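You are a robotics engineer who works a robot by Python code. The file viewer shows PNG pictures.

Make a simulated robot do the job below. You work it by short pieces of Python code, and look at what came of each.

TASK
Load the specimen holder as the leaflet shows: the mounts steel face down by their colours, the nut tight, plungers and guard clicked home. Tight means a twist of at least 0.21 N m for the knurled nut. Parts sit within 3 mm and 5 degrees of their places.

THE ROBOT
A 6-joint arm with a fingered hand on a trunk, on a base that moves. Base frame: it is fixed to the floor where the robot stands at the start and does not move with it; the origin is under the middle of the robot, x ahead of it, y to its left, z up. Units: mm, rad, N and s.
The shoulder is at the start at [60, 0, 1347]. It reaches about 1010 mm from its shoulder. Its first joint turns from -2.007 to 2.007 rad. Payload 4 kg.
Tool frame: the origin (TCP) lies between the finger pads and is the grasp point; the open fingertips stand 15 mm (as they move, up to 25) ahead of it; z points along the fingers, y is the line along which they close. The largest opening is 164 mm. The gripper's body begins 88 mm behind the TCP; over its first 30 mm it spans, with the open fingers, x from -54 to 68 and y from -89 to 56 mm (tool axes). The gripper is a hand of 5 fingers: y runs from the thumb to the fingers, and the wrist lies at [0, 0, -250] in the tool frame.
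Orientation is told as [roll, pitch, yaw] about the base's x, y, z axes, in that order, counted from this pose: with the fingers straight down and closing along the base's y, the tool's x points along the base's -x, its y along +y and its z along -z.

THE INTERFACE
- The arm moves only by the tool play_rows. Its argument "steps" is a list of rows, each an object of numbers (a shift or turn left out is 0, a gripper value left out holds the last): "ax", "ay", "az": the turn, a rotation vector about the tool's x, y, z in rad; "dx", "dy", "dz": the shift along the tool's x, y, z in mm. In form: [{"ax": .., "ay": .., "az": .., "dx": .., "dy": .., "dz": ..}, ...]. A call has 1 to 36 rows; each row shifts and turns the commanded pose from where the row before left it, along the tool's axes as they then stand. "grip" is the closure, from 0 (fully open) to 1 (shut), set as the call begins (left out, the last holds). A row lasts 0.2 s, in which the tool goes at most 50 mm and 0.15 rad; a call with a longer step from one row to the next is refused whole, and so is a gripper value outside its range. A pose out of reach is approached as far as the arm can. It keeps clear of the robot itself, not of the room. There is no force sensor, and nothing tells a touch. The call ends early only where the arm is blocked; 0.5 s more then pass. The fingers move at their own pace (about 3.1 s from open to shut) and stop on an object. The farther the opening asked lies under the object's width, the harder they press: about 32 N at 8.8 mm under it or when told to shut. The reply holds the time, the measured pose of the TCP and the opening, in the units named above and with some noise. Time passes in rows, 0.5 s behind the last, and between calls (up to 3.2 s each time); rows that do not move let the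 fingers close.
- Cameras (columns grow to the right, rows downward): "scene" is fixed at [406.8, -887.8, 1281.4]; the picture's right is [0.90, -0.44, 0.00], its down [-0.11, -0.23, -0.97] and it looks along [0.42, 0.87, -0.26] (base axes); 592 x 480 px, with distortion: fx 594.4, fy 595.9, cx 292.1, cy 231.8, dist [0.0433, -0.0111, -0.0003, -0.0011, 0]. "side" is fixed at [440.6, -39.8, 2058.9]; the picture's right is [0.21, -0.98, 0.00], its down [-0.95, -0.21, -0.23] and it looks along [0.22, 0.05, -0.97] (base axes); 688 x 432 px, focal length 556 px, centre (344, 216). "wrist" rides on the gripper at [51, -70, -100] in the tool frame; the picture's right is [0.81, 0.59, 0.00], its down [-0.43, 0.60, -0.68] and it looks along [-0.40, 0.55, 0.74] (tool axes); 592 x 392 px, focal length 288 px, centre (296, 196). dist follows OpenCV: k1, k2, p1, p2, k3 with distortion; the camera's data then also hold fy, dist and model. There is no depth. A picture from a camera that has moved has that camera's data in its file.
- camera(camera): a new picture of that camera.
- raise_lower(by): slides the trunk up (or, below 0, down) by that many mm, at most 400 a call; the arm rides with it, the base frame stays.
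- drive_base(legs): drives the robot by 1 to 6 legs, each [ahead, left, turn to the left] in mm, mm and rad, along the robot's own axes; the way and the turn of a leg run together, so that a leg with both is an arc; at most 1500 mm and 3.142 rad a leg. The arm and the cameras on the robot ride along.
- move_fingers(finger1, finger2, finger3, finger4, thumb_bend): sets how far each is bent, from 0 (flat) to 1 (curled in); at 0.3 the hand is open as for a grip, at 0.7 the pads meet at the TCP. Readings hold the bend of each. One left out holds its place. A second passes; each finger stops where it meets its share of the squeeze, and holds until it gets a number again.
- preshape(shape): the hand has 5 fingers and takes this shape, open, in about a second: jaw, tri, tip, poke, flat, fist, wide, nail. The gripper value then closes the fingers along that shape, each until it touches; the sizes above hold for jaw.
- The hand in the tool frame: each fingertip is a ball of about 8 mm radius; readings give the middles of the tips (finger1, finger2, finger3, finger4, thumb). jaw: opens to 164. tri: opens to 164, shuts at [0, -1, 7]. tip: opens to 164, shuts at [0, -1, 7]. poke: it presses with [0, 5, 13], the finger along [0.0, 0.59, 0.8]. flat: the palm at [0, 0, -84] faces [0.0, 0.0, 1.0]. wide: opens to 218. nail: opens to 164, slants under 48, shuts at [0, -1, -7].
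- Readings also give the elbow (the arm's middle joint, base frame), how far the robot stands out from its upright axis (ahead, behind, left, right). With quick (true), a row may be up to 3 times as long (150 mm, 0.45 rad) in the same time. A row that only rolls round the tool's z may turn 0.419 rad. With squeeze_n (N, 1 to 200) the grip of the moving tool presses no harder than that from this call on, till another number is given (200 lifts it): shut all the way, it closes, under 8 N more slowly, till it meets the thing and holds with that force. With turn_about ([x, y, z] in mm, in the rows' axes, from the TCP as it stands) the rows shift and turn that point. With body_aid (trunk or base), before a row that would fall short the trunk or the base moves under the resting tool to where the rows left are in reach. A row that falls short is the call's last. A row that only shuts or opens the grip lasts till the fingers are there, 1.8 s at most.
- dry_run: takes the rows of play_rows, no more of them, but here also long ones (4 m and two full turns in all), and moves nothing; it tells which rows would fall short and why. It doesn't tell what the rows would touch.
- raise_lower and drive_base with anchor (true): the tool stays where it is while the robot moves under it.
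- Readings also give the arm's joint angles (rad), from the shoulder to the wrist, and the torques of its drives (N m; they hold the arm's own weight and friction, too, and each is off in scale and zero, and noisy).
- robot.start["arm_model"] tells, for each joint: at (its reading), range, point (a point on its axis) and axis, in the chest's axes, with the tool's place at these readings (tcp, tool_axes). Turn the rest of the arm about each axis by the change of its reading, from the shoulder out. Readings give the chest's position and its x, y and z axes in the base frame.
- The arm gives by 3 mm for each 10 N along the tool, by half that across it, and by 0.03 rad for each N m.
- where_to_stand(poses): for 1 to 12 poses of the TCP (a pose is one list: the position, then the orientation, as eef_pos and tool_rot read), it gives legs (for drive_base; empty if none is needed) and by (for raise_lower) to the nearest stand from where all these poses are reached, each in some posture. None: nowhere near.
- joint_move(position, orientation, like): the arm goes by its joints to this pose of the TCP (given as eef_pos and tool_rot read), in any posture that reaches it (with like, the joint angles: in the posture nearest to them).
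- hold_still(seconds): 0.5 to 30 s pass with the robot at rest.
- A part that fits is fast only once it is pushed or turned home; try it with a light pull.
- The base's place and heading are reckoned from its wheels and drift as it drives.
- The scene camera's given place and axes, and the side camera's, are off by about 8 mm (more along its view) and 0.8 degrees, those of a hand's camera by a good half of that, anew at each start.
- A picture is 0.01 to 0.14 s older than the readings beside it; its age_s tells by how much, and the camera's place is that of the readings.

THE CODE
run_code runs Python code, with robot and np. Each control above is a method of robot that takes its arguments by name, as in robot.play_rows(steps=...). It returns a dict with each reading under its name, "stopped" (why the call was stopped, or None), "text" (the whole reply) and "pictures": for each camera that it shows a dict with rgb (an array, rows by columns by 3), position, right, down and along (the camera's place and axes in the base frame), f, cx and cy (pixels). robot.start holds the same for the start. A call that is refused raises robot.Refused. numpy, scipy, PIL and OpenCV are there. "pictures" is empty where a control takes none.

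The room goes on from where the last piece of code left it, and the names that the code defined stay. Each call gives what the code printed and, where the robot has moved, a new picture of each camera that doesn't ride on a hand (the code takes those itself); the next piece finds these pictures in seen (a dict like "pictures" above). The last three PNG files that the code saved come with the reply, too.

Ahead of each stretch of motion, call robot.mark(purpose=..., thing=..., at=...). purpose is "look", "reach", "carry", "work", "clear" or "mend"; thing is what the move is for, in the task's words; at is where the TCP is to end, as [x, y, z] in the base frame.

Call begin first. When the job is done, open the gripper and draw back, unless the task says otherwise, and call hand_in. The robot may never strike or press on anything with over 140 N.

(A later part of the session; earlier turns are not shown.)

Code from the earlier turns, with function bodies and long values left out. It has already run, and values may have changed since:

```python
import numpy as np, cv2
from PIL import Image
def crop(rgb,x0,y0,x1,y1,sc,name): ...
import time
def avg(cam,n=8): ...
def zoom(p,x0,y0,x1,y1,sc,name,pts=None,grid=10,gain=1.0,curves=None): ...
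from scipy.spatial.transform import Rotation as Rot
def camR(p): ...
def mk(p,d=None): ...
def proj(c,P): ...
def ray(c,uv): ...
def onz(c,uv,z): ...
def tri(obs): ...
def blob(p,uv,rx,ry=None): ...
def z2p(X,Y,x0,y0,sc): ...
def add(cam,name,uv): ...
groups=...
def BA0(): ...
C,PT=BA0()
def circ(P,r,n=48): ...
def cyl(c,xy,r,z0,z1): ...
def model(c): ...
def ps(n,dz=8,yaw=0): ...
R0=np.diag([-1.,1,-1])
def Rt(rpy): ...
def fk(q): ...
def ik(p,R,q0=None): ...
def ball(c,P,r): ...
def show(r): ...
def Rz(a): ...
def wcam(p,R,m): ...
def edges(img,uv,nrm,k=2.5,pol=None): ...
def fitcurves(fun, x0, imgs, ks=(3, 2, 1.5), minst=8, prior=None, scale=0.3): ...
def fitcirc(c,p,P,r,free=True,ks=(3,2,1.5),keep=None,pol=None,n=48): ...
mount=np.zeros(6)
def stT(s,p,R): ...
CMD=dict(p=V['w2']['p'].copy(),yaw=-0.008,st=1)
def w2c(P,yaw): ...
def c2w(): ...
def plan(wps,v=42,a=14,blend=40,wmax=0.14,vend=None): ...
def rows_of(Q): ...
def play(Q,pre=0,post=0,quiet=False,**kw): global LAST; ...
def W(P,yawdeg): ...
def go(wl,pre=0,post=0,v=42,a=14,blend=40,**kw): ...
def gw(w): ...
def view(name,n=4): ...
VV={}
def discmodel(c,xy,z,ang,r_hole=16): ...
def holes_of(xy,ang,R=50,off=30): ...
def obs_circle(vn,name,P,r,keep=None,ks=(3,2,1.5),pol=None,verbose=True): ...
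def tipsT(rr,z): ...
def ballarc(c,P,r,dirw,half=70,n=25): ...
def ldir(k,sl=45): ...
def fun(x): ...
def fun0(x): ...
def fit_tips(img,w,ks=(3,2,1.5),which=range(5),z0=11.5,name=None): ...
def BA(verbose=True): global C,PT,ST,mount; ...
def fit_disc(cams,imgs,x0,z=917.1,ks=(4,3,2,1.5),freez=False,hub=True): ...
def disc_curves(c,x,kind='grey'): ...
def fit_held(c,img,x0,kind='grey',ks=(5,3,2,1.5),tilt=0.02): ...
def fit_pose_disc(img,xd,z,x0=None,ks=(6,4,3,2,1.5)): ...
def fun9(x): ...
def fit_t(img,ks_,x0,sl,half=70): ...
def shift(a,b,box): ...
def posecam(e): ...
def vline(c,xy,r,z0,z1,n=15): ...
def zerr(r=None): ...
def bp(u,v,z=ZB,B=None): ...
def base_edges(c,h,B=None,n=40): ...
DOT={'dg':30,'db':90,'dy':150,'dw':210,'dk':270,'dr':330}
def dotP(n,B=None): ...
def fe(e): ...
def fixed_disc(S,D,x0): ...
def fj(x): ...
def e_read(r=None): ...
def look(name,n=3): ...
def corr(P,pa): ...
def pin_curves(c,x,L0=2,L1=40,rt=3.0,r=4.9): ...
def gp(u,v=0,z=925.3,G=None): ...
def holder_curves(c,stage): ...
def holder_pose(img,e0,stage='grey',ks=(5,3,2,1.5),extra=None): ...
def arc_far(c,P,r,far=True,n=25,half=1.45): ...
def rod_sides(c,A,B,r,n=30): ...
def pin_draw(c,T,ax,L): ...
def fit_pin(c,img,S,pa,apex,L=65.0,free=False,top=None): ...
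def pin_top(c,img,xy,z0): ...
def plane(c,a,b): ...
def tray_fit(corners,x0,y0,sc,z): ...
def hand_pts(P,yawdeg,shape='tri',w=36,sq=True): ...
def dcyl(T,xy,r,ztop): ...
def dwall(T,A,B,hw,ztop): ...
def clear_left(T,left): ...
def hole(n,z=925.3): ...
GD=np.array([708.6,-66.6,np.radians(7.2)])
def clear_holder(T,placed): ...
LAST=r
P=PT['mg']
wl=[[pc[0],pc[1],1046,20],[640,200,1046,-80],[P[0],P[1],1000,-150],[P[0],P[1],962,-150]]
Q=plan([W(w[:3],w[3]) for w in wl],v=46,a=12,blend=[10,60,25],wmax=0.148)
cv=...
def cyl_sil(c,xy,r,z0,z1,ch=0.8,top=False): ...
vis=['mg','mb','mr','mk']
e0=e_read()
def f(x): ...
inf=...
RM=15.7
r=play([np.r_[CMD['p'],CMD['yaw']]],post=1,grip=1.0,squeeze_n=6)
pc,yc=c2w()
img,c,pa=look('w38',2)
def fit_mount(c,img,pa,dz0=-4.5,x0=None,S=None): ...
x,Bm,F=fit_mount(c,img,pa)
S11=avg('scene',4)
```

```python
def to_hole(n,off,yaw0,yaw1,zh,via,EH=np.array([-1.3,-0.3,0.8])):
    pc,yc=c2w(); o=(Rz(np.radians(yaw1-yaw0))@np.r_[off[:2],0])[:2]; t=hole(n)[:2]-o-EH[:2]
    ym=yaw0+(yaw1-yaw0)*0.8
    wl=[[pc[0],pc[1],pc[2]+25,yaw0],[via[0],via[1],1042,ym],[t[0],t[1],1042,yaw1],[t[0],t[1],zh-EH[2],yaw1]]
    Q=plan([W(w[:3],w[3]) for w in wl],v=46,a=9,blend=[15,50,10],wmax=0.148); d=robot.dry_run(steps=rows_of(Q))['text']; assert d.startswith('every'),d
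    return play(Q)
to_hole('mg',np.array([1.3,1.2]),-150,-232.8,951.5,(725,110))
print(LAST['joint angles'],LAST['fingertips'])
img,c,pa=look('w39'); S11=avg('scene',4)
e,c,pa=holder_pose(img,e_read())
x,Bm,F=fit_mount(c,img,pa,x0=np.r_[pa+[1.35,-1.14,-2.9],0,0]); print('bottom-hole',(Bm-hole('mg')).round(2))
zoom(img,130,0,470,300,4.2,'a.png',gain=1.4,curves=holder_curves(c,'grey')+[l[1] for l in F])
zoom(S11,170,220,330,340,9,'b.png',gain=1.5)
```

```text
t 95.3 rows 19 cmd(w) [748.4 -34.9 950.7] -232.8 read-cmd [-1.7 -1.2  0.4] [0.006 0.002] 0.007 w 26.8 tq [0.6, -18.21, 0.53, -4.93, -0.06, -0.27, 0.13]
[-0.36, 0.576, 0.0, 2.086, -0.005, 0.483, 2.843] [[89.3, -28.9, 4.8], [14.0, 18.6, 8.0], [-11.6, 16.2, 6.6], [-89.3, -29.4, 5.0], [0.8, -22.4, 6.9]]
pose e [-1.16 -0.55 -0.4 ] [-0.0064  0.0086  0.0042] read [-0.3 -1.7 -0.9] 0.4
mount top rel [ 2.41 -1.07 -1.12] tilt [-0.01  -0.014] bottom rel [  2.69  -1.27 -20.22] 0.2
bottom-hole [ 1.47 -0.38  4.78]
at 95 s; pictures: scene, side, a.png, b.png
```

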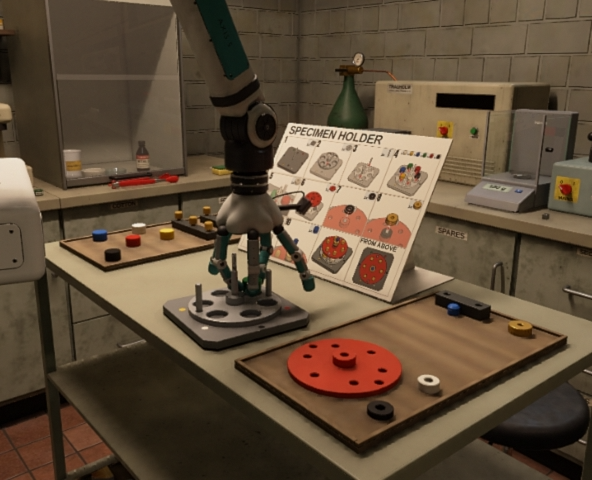

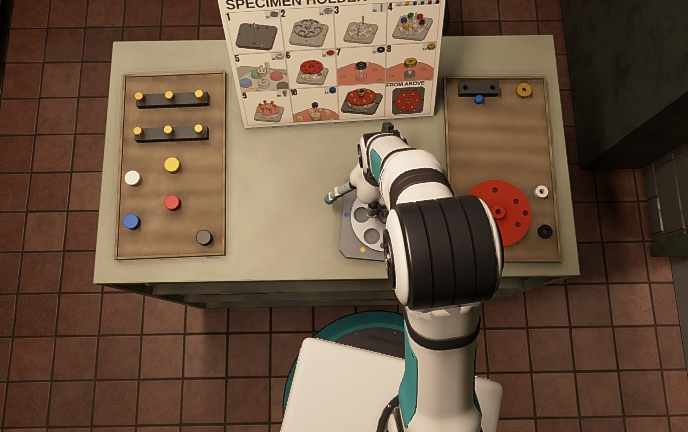

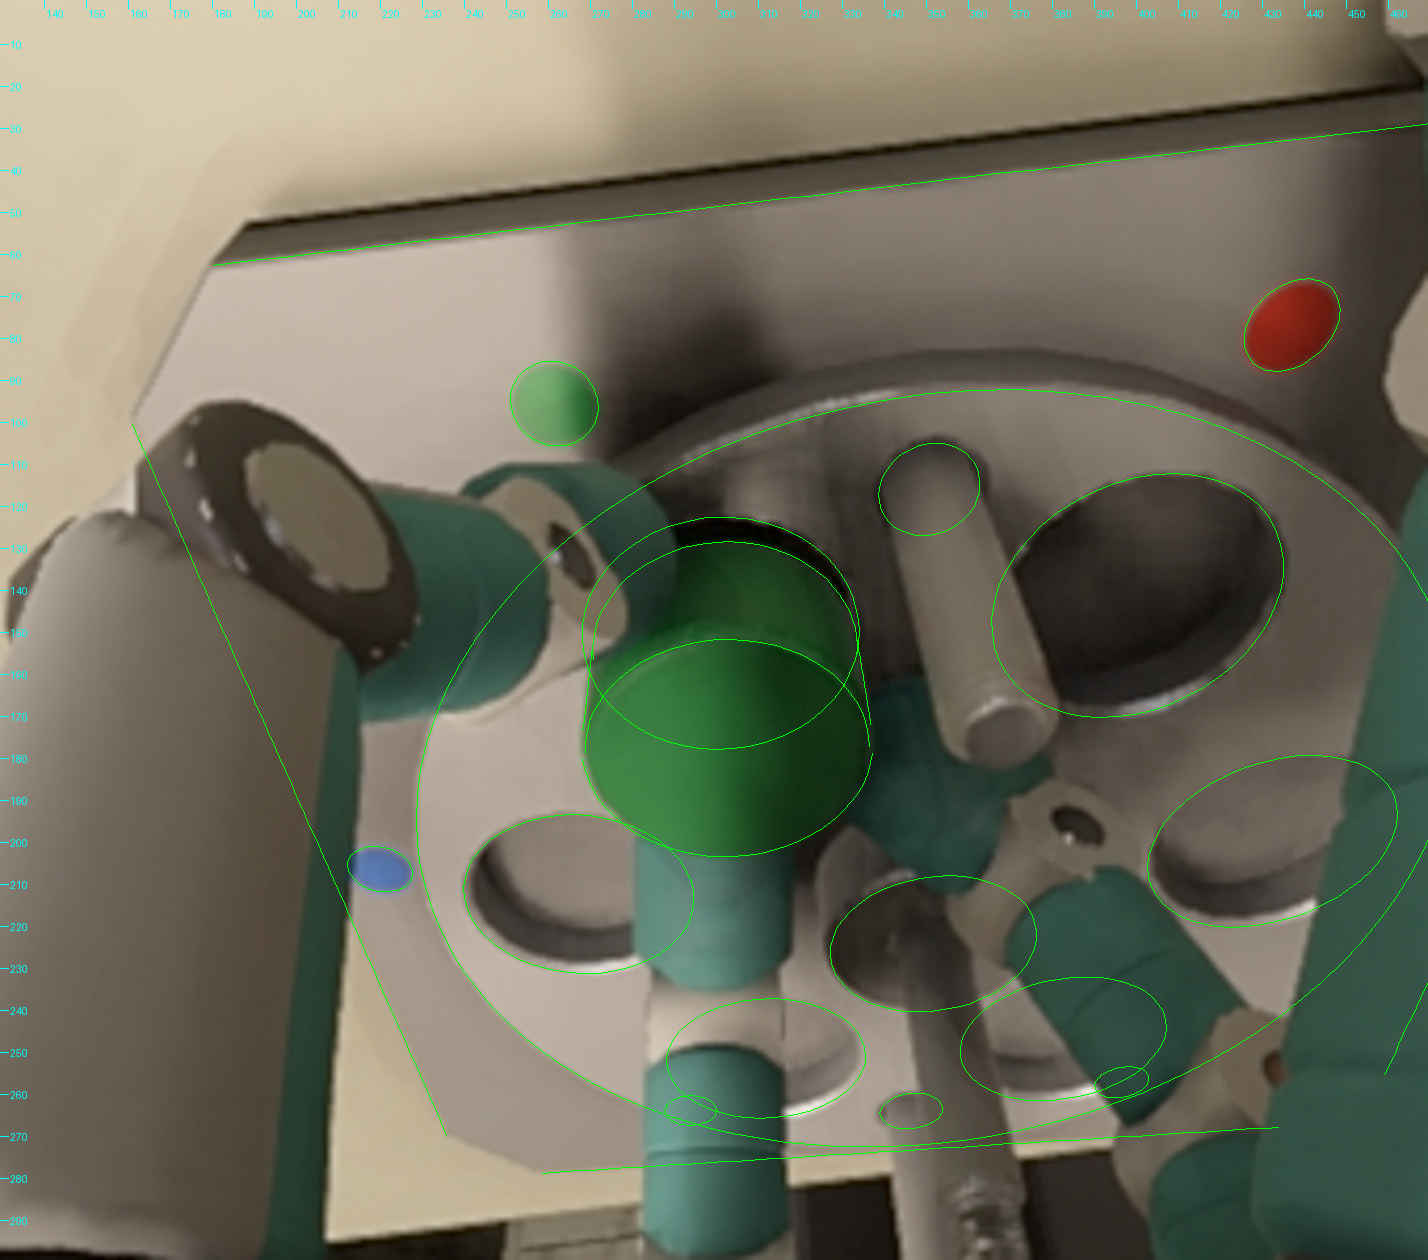

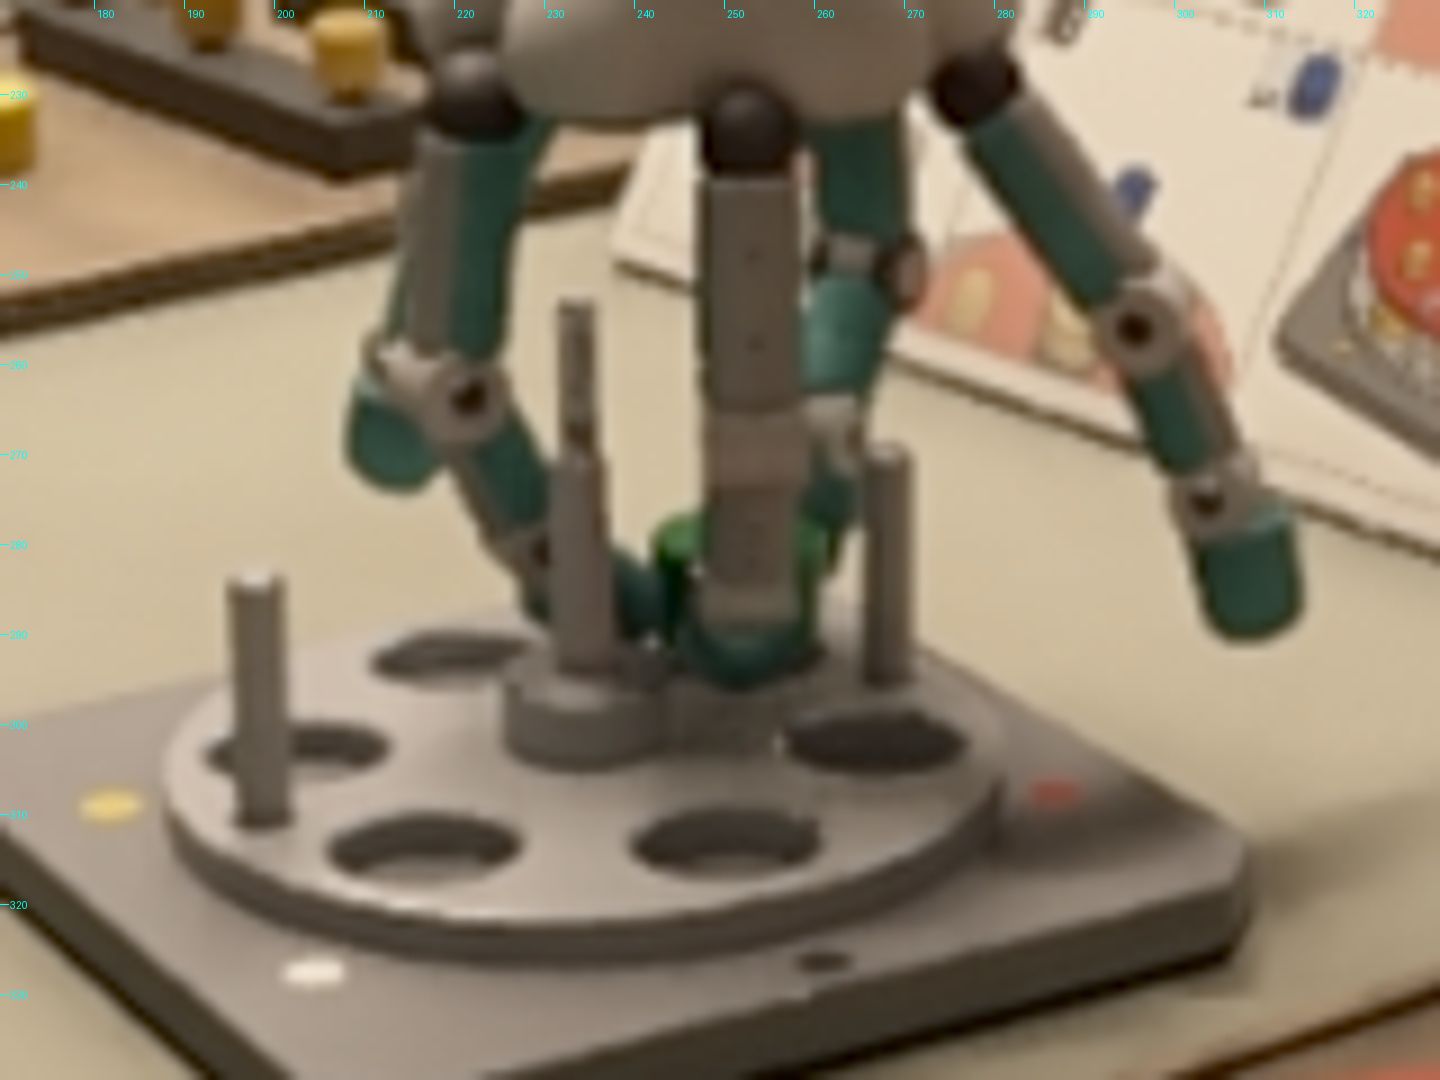

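```python
names=['w23','w28','w29','w30','w34','w35','w39']
for n in names:
    v=VV[n]
    if 'e' not in v:
        sv=dict(CMD); CMD['p']=v['p']; CMD['yaw']=Rot.from_matrix(v['R']@R0.T).as_rotvec()[2]; v['e']=e_read(v['r']); v['w']=c2w(); CMD.update(sv)
def vcam(n,e,m): v=VV[n]; return wcam(v['w'][0]+e[:3],Rot.from_rotvec(e[3:6]).as_matrix()@Rz(v['w'][1])@R0,m)
def finger_mask(img):
    a=img['rgb'].astype(float); g=(a[...,1]>a[...,0]*1.12+2)&(a[...,2]>a[...,0]*1.02)
    return cv2.dilate(g.astype(np.uint8),np.ones((9,9),np.uint8))>0
FM={n:finger_mask(VV[n]['img']) for n in names}
def keepm(M,u):
    i=np.clip(u[:,1].round().astype(int),0,M.shape[0]-1); j=np.clip(u[:,0].round().astype(int),0,M.shape[1]-1); return ~M[i,j]
E0=np.array([VV[n]['e'] for n in names])
def f(x):
    m=mount+np.r_[0,0,0,x[:3]]; L=[]
    for i,n in enumerate(names):
        c=vcam(n,x[12+6*i:18+6*i],m)
        U=[proj(c,circ(dotP(k),x[3],40)) for k in DOT]+base_edges(c,x[4],n=40)
        G=x[5:8]; z=x[8]
        U+=[proj(c,circ([G[0],G[1],z],x[9],96))]+[proj(c,circ([*h,z],x[10],40)) for h in holes_of(G,G[2])]+[proj(c,circ([G[0],G[1],x[11]],14,40))]
        L+=[(i,u,keepm(FM[n],u),None) for u in U]
    return L
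x0=np.r_[0,0,0,5,90,GD,925.3,72.2,17,939.6,E0.ravel()]
t=time.time(); xx,inf=fitcurves(f,x0,[VV[n]['img'] for n in names],ks=(4,2.5,1.5),minst=8,prior=lambda y:np.r_[y[:3]/0.005,((y[12:].reshape(-1,6)-E0)/[1,1,1,.002,.002,.003]).ravel()]*3); print(time.time()-t)
print(xx[:12].round(4),np.degrees(xx[7]),inf['med']); print((xx[12:].reshape(-1,6)).round(4)); print(E0.round(4))
```

```text
61.26723623275757
[-1.200000e-03 -1.500000e-03  3.600000e-03  4.985700e+00  8.994890e+01
  7.087509e+02 -6.695590e+01  1.213000e-01  9.252353e+02  7.251380e+01
  1.701660e+01  9.388756e+02] 6.949839498029274 0.23
[[-2.2525e+00 -5.6850e-01 -5.3890e-01 -2.8000e-03 -2.6000e-03  2.9000e-03]
 [-2.9335e+00 -1.4777e+00  1.4039e+00 -2.3000e-03  1.8000e-03  3.0000e-03]
 [-2.1542e+00 -8.4390e-01  4.2360e-01 -2.3000e-03  1.8000e-03  3.1000e-03]
 [-1.2075e+00 -1.0416e+00  6.0630e-01 -2.7000e-03  2.4000e-03  3.0000e-03]
 [-1.1647e+00 -4.0120e-01  1.3355e+00  6.0000e-04  1.3000e-03  2.5000e-03]
 [-9.1320e-01 -4.5720e-01  5.6420e-01  1.0000e-03  3.0000e-04  1.2000e-03]
 [-1.1075e+00 -9.3160e-01 -7.0910e-01 -2.6000e-03  8.3000e-03  7.6000e-03]]
[[-2.3111e+00  2.4010e-01 -1.2824e+00 -2.8000e-03  2.2000e-03  3.0000e-03]
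 [-2.2565e+00 -1.7810e+00  3.0810e-01 -2.3000e-03  1.8000e-03  3.0000e-03]
 [-1.9068e+00 -4.8470e-01 -2.9230e-01 -2.3000e-03  1.8000e-03  3.0000e-03]
 [-6.0020e-01 -1.4911e+00  7.0820e-01 -2.7000e-03  2.4000e-03  3.0000e-03]
 [ 2.2600e-02 -1.7126e+00  3.2750e-01  6.0000e-04  1.3000e-03  3.0000e-03]
 [-6.7000e-01 -9.2330e-01 -1.2724e+00  9.0000e-04  3.0000e-04  3.0000e-03]
 [-3.2730e-01 -1.7221e+00 -8.8410e-01 -2.6000e-03  1.8000e-03  3.0000e-03]]
at 95 s; pictures: none, as the robot has not moved
```

```python
img,c,pa=look('w40',4)
e,c,pa=holder_pose(img,e_read())
S11=avg('scene',10)
x,Bm,cv=fit_mount(c,img,pa,S=S11)
print('bottom',Bm.round(2),'hole',hole('mg').round(2),'d',(Bm-hole('mg')).round(2))
u=proj(c,Bm[None])[0]
zoom(img,200,90,420,300,4,'a.png',curves=[q[1] for q in cv if q[0]==0]+[proj(c,circ(hole('mg'),17,64))],gain=1.3)
us=proj(C['scene'],Bm[None])[0].astype(int)
zoom(S11,us[0]-50,us[1]-50,us[0]+50,us[1]+30,9,'b.png',curves=[q[1] for q in cv if q[0]==1],gain=1.3)
zoom(img,0,0,592,392,1.6,'c.png',grid=50)
```

```text
pose e [-1.16 -0.56 -0.4 ] [-0.0063  0.0085  0.0041] read [-0.3 -1.7 -0.9] 0.41
mount top rel [ 2.44 -1.13 -1.12] tilt [-0.005 -0.011] bottom rel [  2.64  -1.22 -20.22] 0.3
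bottom [749.86 -36.71 930.08] hole [748.43 -36.37 925.3 ] d [ 1.43 -0.34  4.78]
at 95 s; pictures: a.png, b.png, c.png
```

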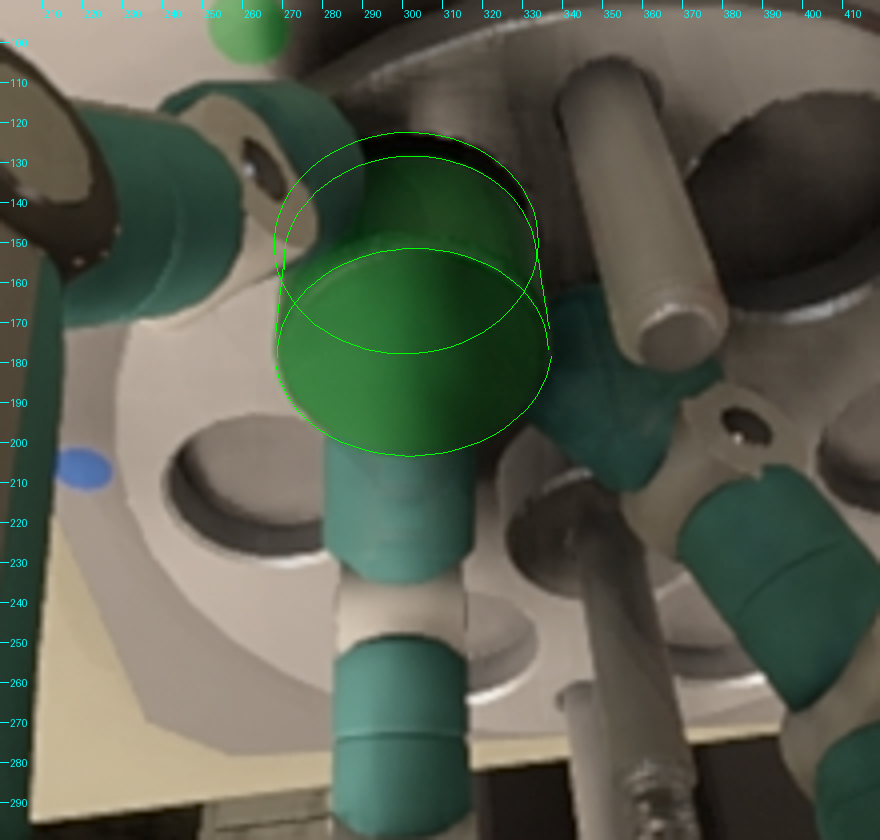

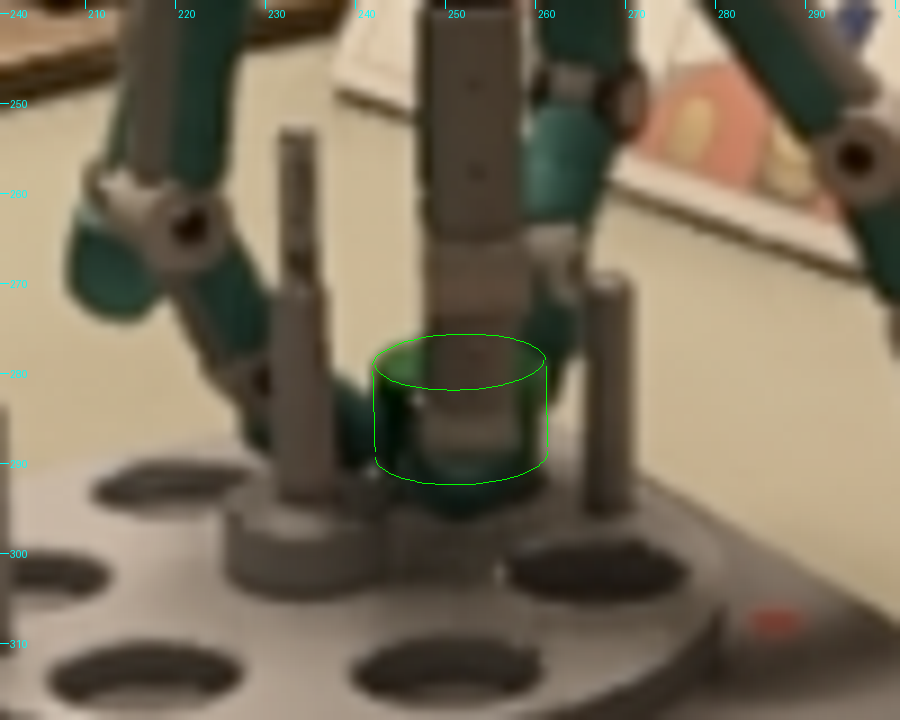

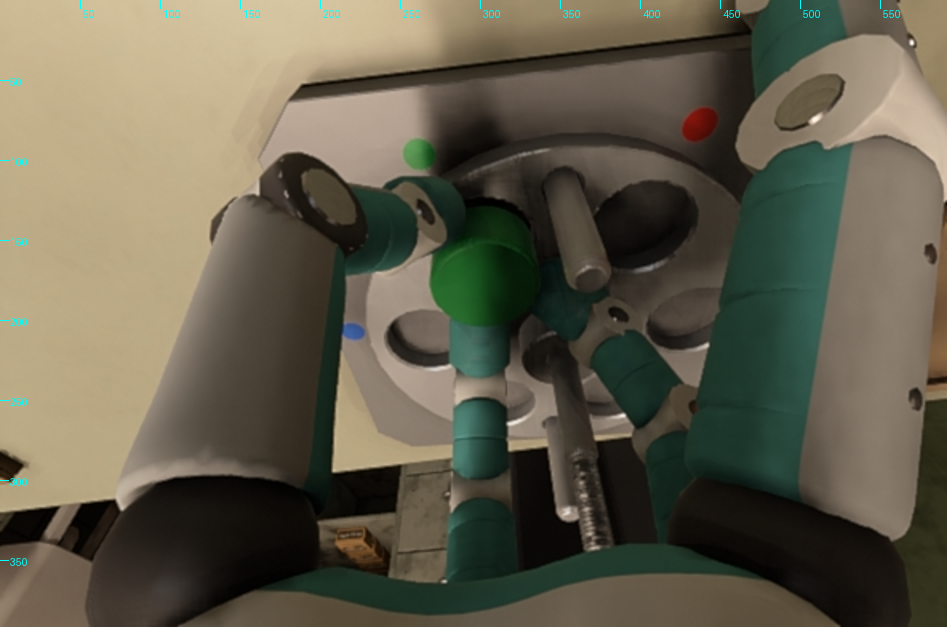

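```python
pc,yc=c2w(); print(pc)
r=go([[pc[0]-1.0,pc[1]+0.35,pc[2]-3.4,-232.8]],v=3,a=3,post=1)
img,c,pa=look('w41',4)
e,c,pa=holder_pose(img,e_read())
S12=avg('scene',10)
x,Bm,cv=fit_mount(c,img,pa,S=S12,dz0=-1.5)
print('pa',pa.round(2),'bottom',Bm.round(2),'hole',hole('mg').round(2),'d',(Bm-hole('mg')).round(2))
zoom(img,240,100,360,220,7,'a.png',curves=[q[1] for q in cv if q[0]==0]+[proj(c,circ(hole('mg'),17,64))],gain=1.5)
zoom(img,240,100,360,220,7,'b.png',gain=1.8)
```

```text
[748.37302506 -34.93069503 950.7       ]
t 96.1 rows 3 cmd(w) [747.4 -34.6 947.3] -232.8 read-cmd [-2.9 -0.6  0.9] [0.006 0.002] 0.007 w 26.8 tq [0.22, -17.23, 0.52, -5.25, -0.12, -0.08, 0.23]
pose e [-2.04 -0.33  0.03] [-0.0096  0.0075  0.0053] read [-1.5 -1.1 -0.4] 0.36
mount top rel [ 2.29 -1.04 -1.22] tilt [-0.017 -0.018] bottom rel [  2.62  -1.36 -20.32] 0.4
pa [745.33 -34.91 947.33] bottom [747.95 -36.28 927.02] hole [748.43 -36.37 925.3 ] d [-0.47  0.09  1.72]
at 96 s; pictures: scene, side, a.png, b.png
```

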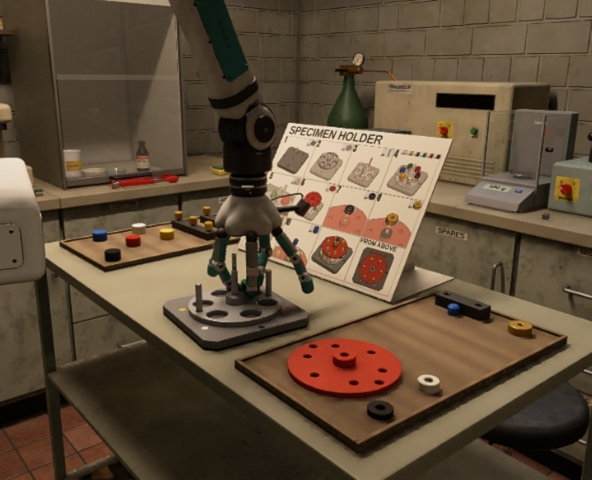

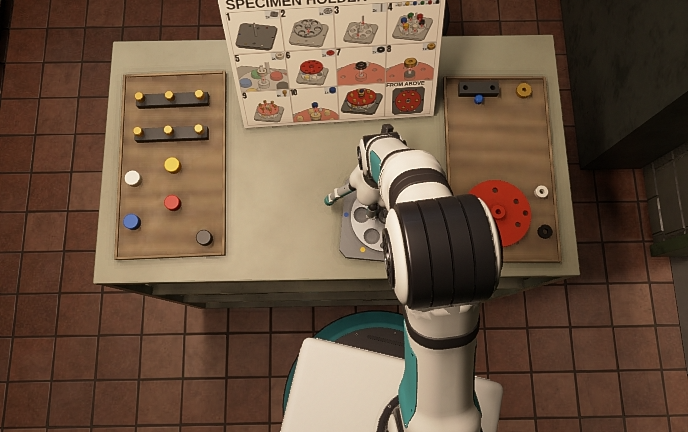

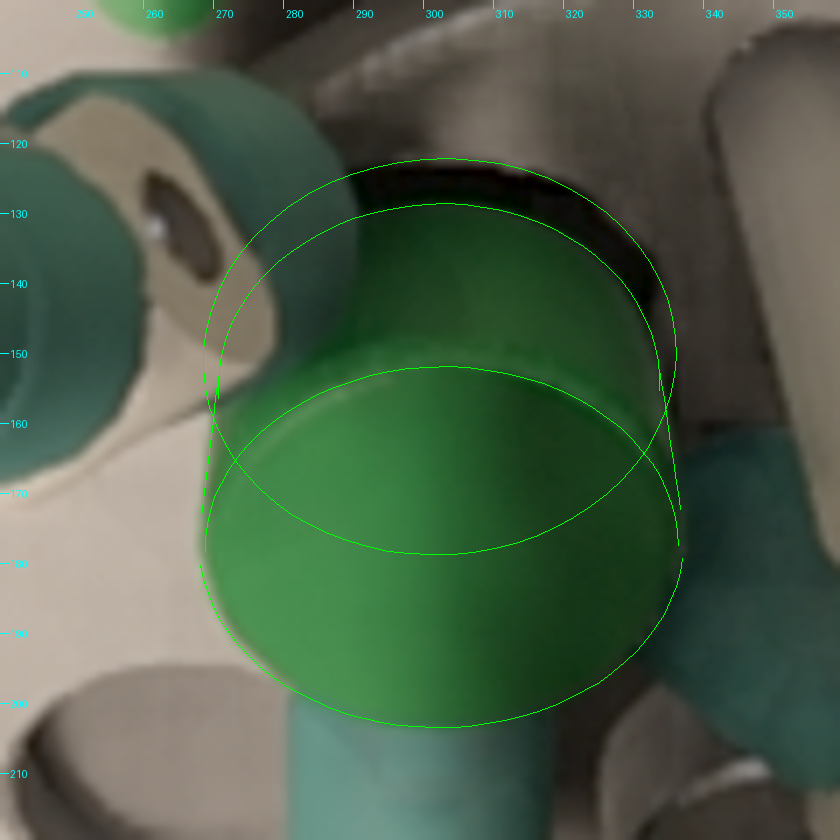

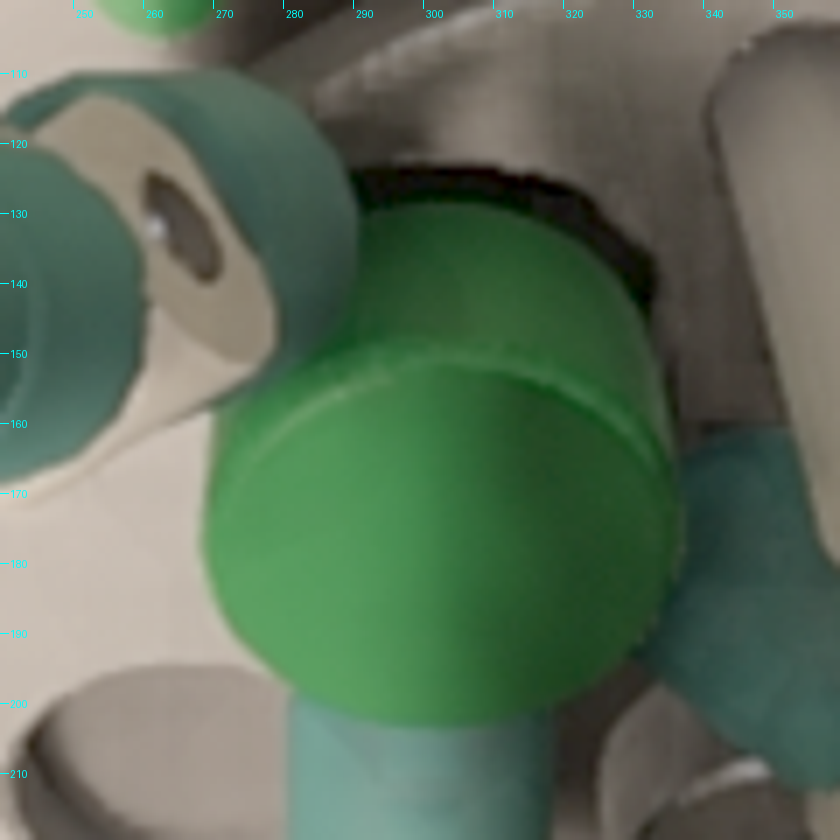

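```python
pc,yc=c2w()
r=go([[pc[0]+0.9,pc[1]-0.1,pc[2]-0.6,-232.8]],v=3,a=3,post=1)
img,c,pa=look('w42',4)
e,c,pa=holder_pose(img,e_read())
x,Bm,cv=fit_mount(c,img,pa,dz0=-1.5)
print('pa',pa.round(2),'bottom',Bm.round(2),'d',(Bm-hole('mg')).round(2))
zoom(img,240,100,360,220,7,'a.png',gain=1.8)
d=Bm-hole('mg')
if np.hypot(d[0],d[1])<1.0:
    robot.mark(purpose='clear',thing='green mount',at=[float(v) for v in CMD['p']])
    cur=np.r_[CMD['p'],CMD['yaw']]
    r=play([cur],post=1,grip=gw(36))
    img,c,pa=look('w43',4)
    zoom(img,200,80,400,240,5,'b.png',gain=1.6)
    print(r['text'])
```

```text
t 97.0 rows 2 cmd(w) [748.3 -34.7 946.7] -232.8 read-cmd [-2.7 -1.4  2.3] [0.008 0.001] 0.006 w 26.8 tq [0.5, -17.94, 0.55, -4.75, -0.08, -0.2, 0.17]
pose e [-2.05 -0.63  0.47] [-0.0092  0.0072  0.0048] read [-1.3 -1.9  1. ] 0.4
mount top rel [ 2.22 -1.02 -1.37] tilt [-0.023 -0.014] bottom rel [  2.49  -1.47 -20.46] 0.24
pa [746.22 -35.31 947.17] bottom [748.71 -36.77 926.71] d [ 0.28 -0.4   1.41]
t 98.7 rows 2 cmd(w) [748.3 -34.7 946.7] -232.8 read-cmd [-2.7 -1.3  2.5] [0.004 0.001] 0.009 w 35.5 tq [0.32, -17.44, 0.55, -4.93, -0.13, -0.18, 0.2]
time_s: 98.7
eef_pos: [747.7, -38.2, 949.0]
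tool_rot: [0.004, 0.001, 2.228]
grip_width: 35.5
shape: tri
bend: [0.0, 0.61, 0.61, 0.0, 0.61]
fingertips: [[110.6, -35.6, -9.5], [14.9, 20.8, 7.0], [-14.6, 20.9, 6.9], [-111.7, -35.7, -9.6], [-0.1, -26.9, 6.6]]
joint angles: [-0.36, 0.583, 0.0, 2.087, -0.005, 0.475, 2.845]
joint torques: [0.32, -17.44, 0.55, -4.93, -0.13, -0.18, 0.2]
elbow: [544.2, -112.6, 1542.8]
joints allow a turn about the tool's z of: [0.175, -5.76]
trunk travel left (down, up): [-795.0, 195.0]
robot x, y, heading: [268.9, -189.9, -0.011]
stands out: [595.0, 347.0, 317.0, 318.0]
chest position: [270.4, -190.0, 1269.4]
chest axes: [[1.0, -0.0058, -0.0014], [0.0058, 1.0, -0.0015], [0.0014, 0.0015, 1.0]]
at 99 s; pictures: scene, side, a.png, b.png
```

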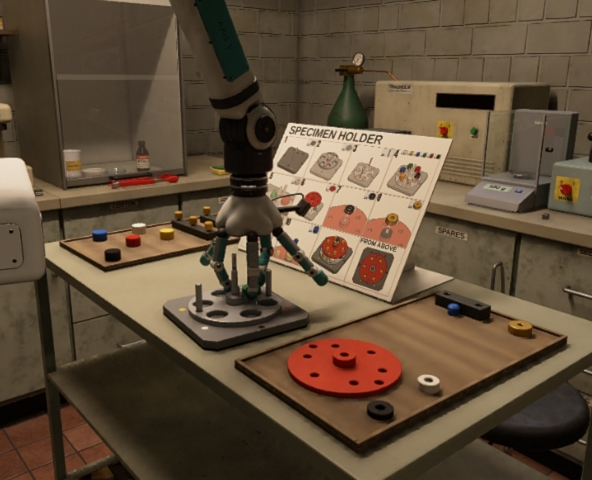

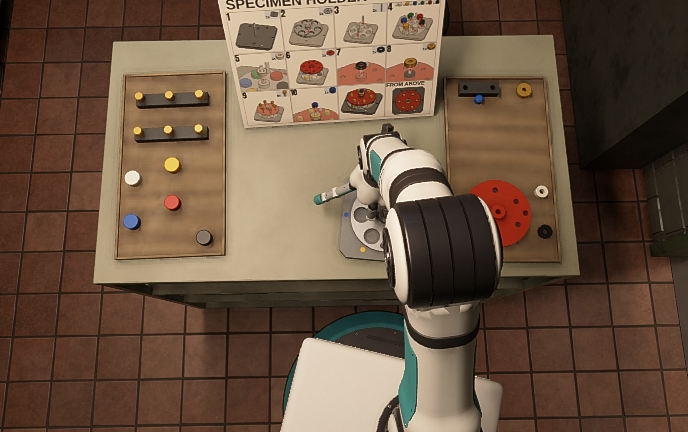

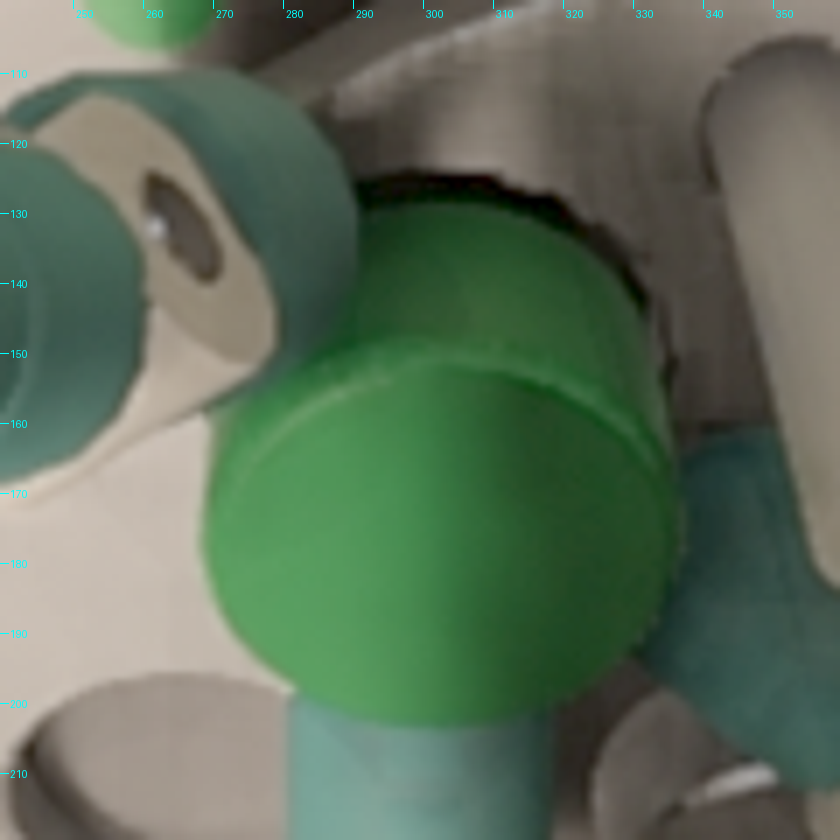

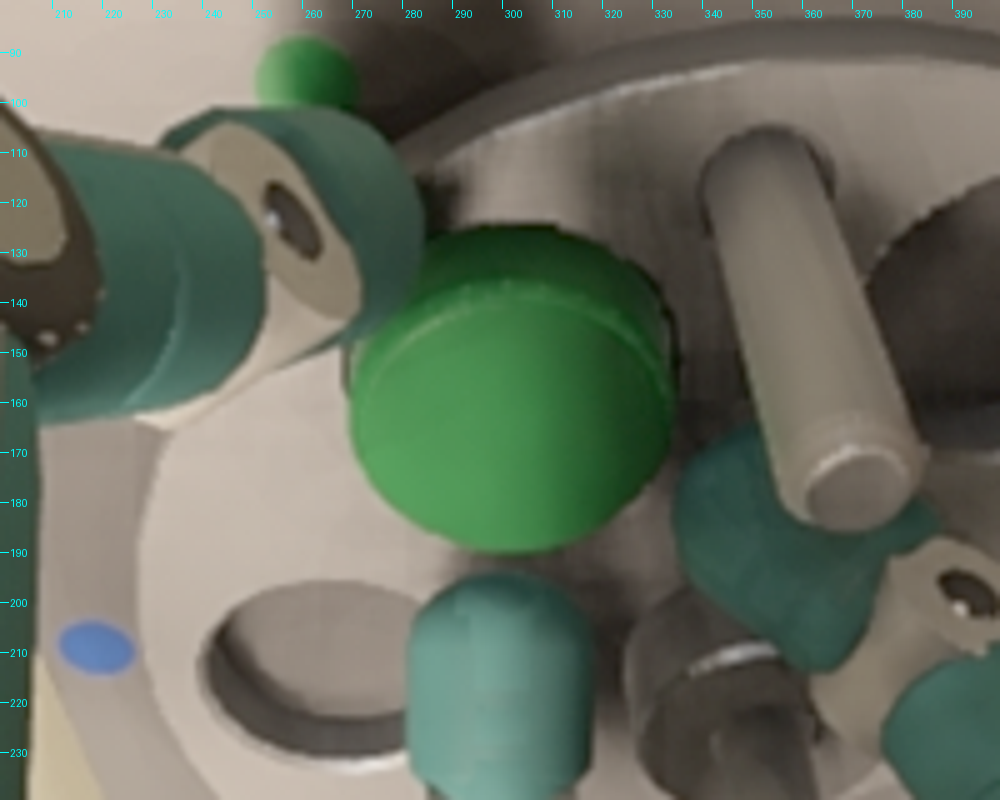

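```python
def seat_check(n,img,c):
    H=hole(n)
    def cur(x):
        M=Rot.from_rotvec([x[3],x[4],0]).as_matrix(); cc=dict(c); cc['R']=M.T@c['R']; cc['t']=M.T@(c['t']-x[:3])
        return [(0,u,None,None) for u in cyl_sil(cc,[0,0],RM,-8.5,0,top=True)]
    x0=np.r_[H[:2],934.4,0,0]
    x,inf=fitcurves(cur,x0,[img],ks=(5,3,2,1.5),minst=5,prior=lambda y:np.r_[y[3:]/0.03,(y[:2]-x0[:2])/0.15])
    print(n,'seated top',x[:3].round(2),'dxy',(x[:2]-H[:2]).round(2),'tilt',x[3:].round(3),inf['med']); return x,[q[1] for q in cur(x0)]
e,c,pa=holder_pose(img,e_read())
x,cv=seat_check('mg',img,c)
zoom(img,240,100,360,220,7,'a.png',gain=1.8,curves=cv)
```

```text
pose e [-2.09 -0.58  0.66] [-0.0096  0.0065  0.0055] read [-1.3 -1.8  1.2] 0.42
mg seated top [755.16 -36.17 943.18] dxy [6.73 0.2 ] tilt [ 0.03  -0.066] 0.46
at 99 s; pictures: a.png
```

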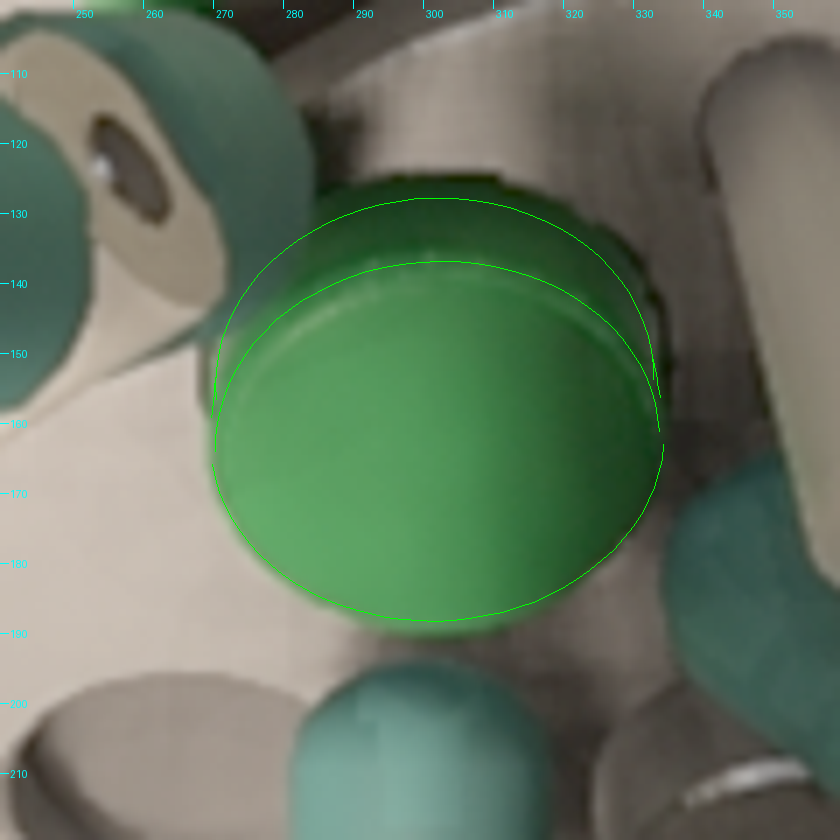

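```python
def seat_check(n,img,c):
    H=hole(n)
    f=lambda x:[(0,proj(c,circ([H[0],H[1],x[0]],x[1],64)),None,None)]
    x,inf=fitcurves(f,[934.4,15.9],[img],ks=(4,3,2,1.5),minst=5,prior=lambda y:np.r_[(y[1]-15.9)/0.5])
    print(n,'seated top z,r',x.round(2),inf['med']); return x,[q[1] for q in f(x)]
x,cv=seat_check('mg',img,c)
pc,yc=c2w()
for z in (947,960,980,1000,1020,1035): print(z,clear_holder(hand_pts([pa[0],pa[1],z],-232.8,'tri',36,False),['mg']))
LEFT=['mb','my','mw','mk','mr']+['p%d'%i for i in range(6)]
for yw in (-120,-110,-100,-90,-80): print(yw,clear_left(hand_pts([*PT['mb'][:2],934],yw,'tri',36),[k for k in LEFT if k!='mb']))
EL=np.array([-1.7,0,0])
def to_pick(n,yaw0,yaw1,via=(725,110),zh=962,rise=1036):
    pc,yc=c2w(); t=PT[n][:2]-EL[:2]
    wl=[[pc[0],pc[1],rise+10,yaw0],[via[0],via[1],1046,yaw0+(yaw1-yaw0)*0.4],[t[0],t[1],1000,yaw1],[t[0],t[1],zh,yaw1]]
    Q=plan([W(w[:3],w[3]) for w in wl],v=46,a=9,blend=[12,50,30],wmax=0.148); d=robot.dry_run(steps=rows_of(Q))['text']; assert d.startswith('every'),d
    return Q
Q=to_pick('mb',-232.8,-90,via=(700,120))
print(len(Q)); print(np.c_[Q[:,:3],np.degrees(Q[:,3])].round(1))
```

```text
mg seated top z,r [934.23  15.87] 0.18
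947 {'mg': np.float64(2.0), 'hub': np.float64(2.5), 'disc': np.float64(-0.1)}
960 {'hub': np.float64(6.9)}
980 {}
1000 {}
1020 {}
1035 {}
-120 (np.float64(4.942133150025487), 'wall2')
-110 (np.float64(3.1999999999999993), 'wall2')
-100 (np.float64(5.281131446346995), 'wall2')
-90 (np.float64(13.876395802339893), 'wall3')
-80 (np.float64(10.018480852393907), 'wall3')
25
[[ 750.4  -36.9  952.6 -232.9]
 [ 750.4  -36.9  967.4 -232.9]
 [ 750.4  -36.9  990.9 -232.9]
 [ 750.4  -37.  1023.1 -232.9]
 [ 746.7  -25.  1045.8 -228.5]
 [ 739.8   -2.8 1045.8 -220.3]
 [ 732.9   19.4 1045.8 -212.1]
 [ 726.    41.7 1045.8 -203.9]
 [ 719.1   63.9 1045.8 -195.7]
 [ 712.2   86.1 1045.8 -187.5]
 [ 704.9  109.3 1045.4 -179.3]
 [ 695.8  136.5 1043.  -171.1]
 [ 685.1  167.5 1038.9 -162.9]
 [ 674.   199.1 1034.5 -154.7]
 [ 663.   230.6 1030.2 -146.5]
 [ 652.   262.2 1025.8 -138.3]
 [ 641.   293.8 1021.4 -130.1]
 [ 630.   325.4 1017.  -121.9]
 [ 619.   356.9 1012.6 -113.7]
 [ 608.   388.5 1008.2 -105.5]
 [ 598.3  416.3 1004.3  -98.2]
 [ 590.7  437.9  998.2  -92.6]
 [ 587.5  447.1  979.3  -90.2]
 [ 587.3  447.7  966.3  -90.1]
 [ 587.3  447.7  962.   -90.1]]
at 99 s; pictures: scene, side
```

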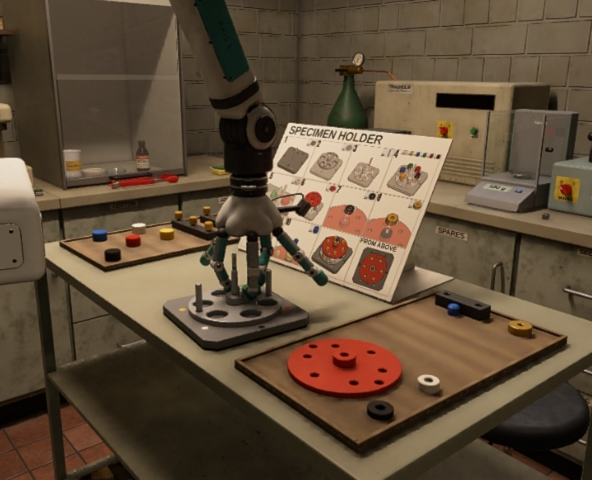

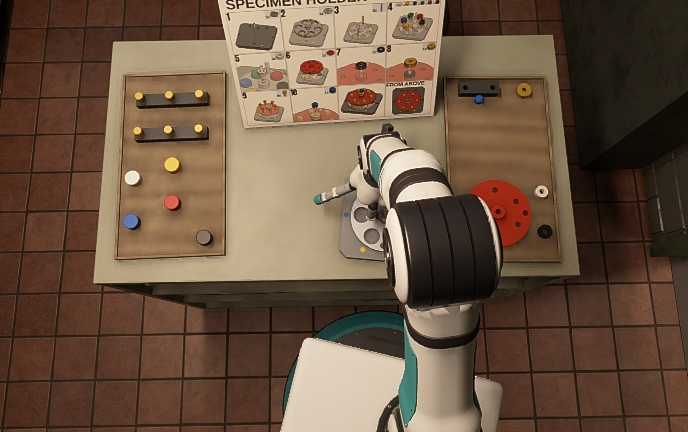

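```python
robot.mark(purpose='reach',thing='blue mount',at=[float(v) for v in w2c(np.r_[PT['mb'][:2],934],0)[0]])
r=play(Q)
img,c,pa=look('w44',3)
def fit_tray(n,img,c,pa):
    P,rr,inf,u=fitcirc(c,img,np.r_[PT[n][:2],926.1],15.9,ks=(8,5,3,2))
    print(n,'seen at',P.round(2),'r',round(rr,2),'PT',PT[n].round(1),'rel TCP',(P-pa).round(2),'pa',pa.round(1),inf['med']); return P
P=fit_tray('mb',img,c,pa)
zoom(img,0,0,592,392,1.6,'a.png',grid=50,curves=[proj(c,circ(P,15.9,48))])
```

```text
t 104.8 rows 25 cmd(w) [584.4 449.7 962. ] -90.0 read-cmd [-3.8 -1.6  1. ] [ 0.001 -0.001] 0.01 w 35.5 tq [0.31, -27.41, 0.59, -7.84, -0.05, -0.2, 0.18]
mb seen at [580.21 450.02 926.1 ] r 15.96 PT [582.7 449.7 926.3] rel TCP [ -1.84   2.41 -35.63] pa [582.1 447.6 961.7] 0.17
at 105 s; pictures: scene, side, a.png
```

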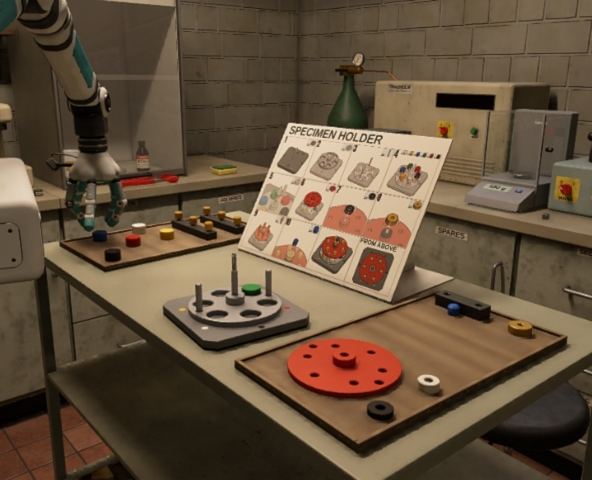

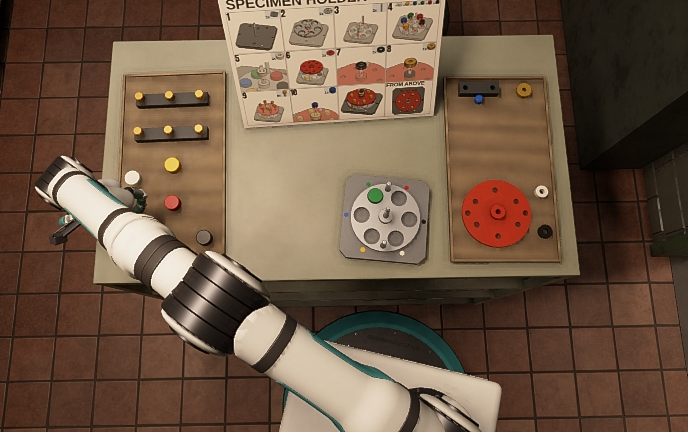

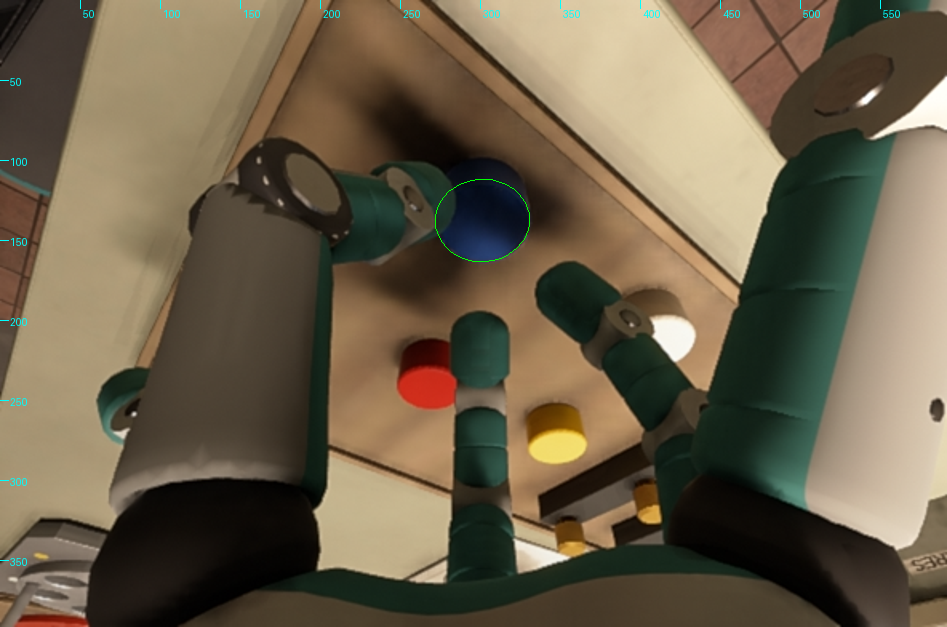

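```python
def grab(t,yaw,z=933.3):
    r=go([[t[0],t[1],z+12,yaw],[t[0],t[1],z,yaw]],v=12,a=6,blend=6,grip=gw(39))
    cur=np.r_[CMD['p'],CMD['yaw']]
    i0,c0,p0=look('tmp',2)
    r=play([cur],post=1,grip=1.0,squeeze_n=6)
    return i0,c0,p0
i0,c0,p0=grab([583.2,450.6],-90)
fit_tray('mb',i0,c0,p0)
img,c,pa=look('w45',3)
x,Bm,cv=fit_mount(c,img,pa,dz0=926.1-pa[2])
print(LAST['text'])
zoom(img,200,80,400,240,5,'a.png',gain=1.6,curves=[q[1] for q in cv])
```

```text
t 106.2 rows 5 cmd(w) [583.2 450.6 933.3] -90.0 read-cmd [-1.5 -3.9  2.3] [ 0.    -0.001] 0.01 w 37.3 tq [0.0, -27.02, 0.51, -8.2, -0.09, -0.18, 0.22]
t 107.7 rows 2 cmd(w) [583.2 450.6 933.3] -90.0 read-cmd [-1.7 -3.7  2.5] [ 0.    -0.001] 0.01 w 25.4 tq [0.32, -27.39, 0.52, -7.85, -0.07, -0.14, 0.18]
mb seen at [582.52 448.08 926.1 ] r 16.1 PT [582.7 449.7 926.3] rel TCP [-0.54  1.87 -8.23] pa [583.1 446.2 934.3] 0.18
mount top rel [-1.2   0.62 -5.74] tilt [ 0.055 -0.002] bottom rel [ -1.16   1.67 -24.81] 0.18
time_s: 107.7
eef_pos: [584.3, 444.9, 935.8]
tool_rot: [0.0, -0.001, -1.562]
grip_width: 25.4
shape: tri
bend: [0.15, 0.63, 0.63, 0.16, 0.64]
fingertips: [[102.3, -33.5, -1.3], [13.0, 18.6, 8.7], [-13.3, 16.6, 6.8], [-101.6, -33.4, -1.7], [0.0, -22.4, 6.9]]
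joint angles: [-1.197, 1.105, 0.0, 1.089, 0.0, 0.942, 1.187]
joint torques: [0.32, -27.39, 0.52, -7.85, -0.07, -0.14, 0.18]
elbow: [453.3, 117.8, 1392.6]
joints allow a turn about the tool's z of: [1.745, -4.189]
trunk travel left (down, up): [-795.0, 195.0]
robot x, y, heading: [268.9, -189.9, -0.011]
stands out: [368.0, 347.0, 755.0, 318.0]
chest position: [269.4, -188.3, 1267.7]
chest axes: [[1.0, -0.0058, -0.0007], [0.0058, 1.0, -0.0034], [0.0007, 0.0034, 1.0]]
at 108 s; pictures: scene, side, a.png
```

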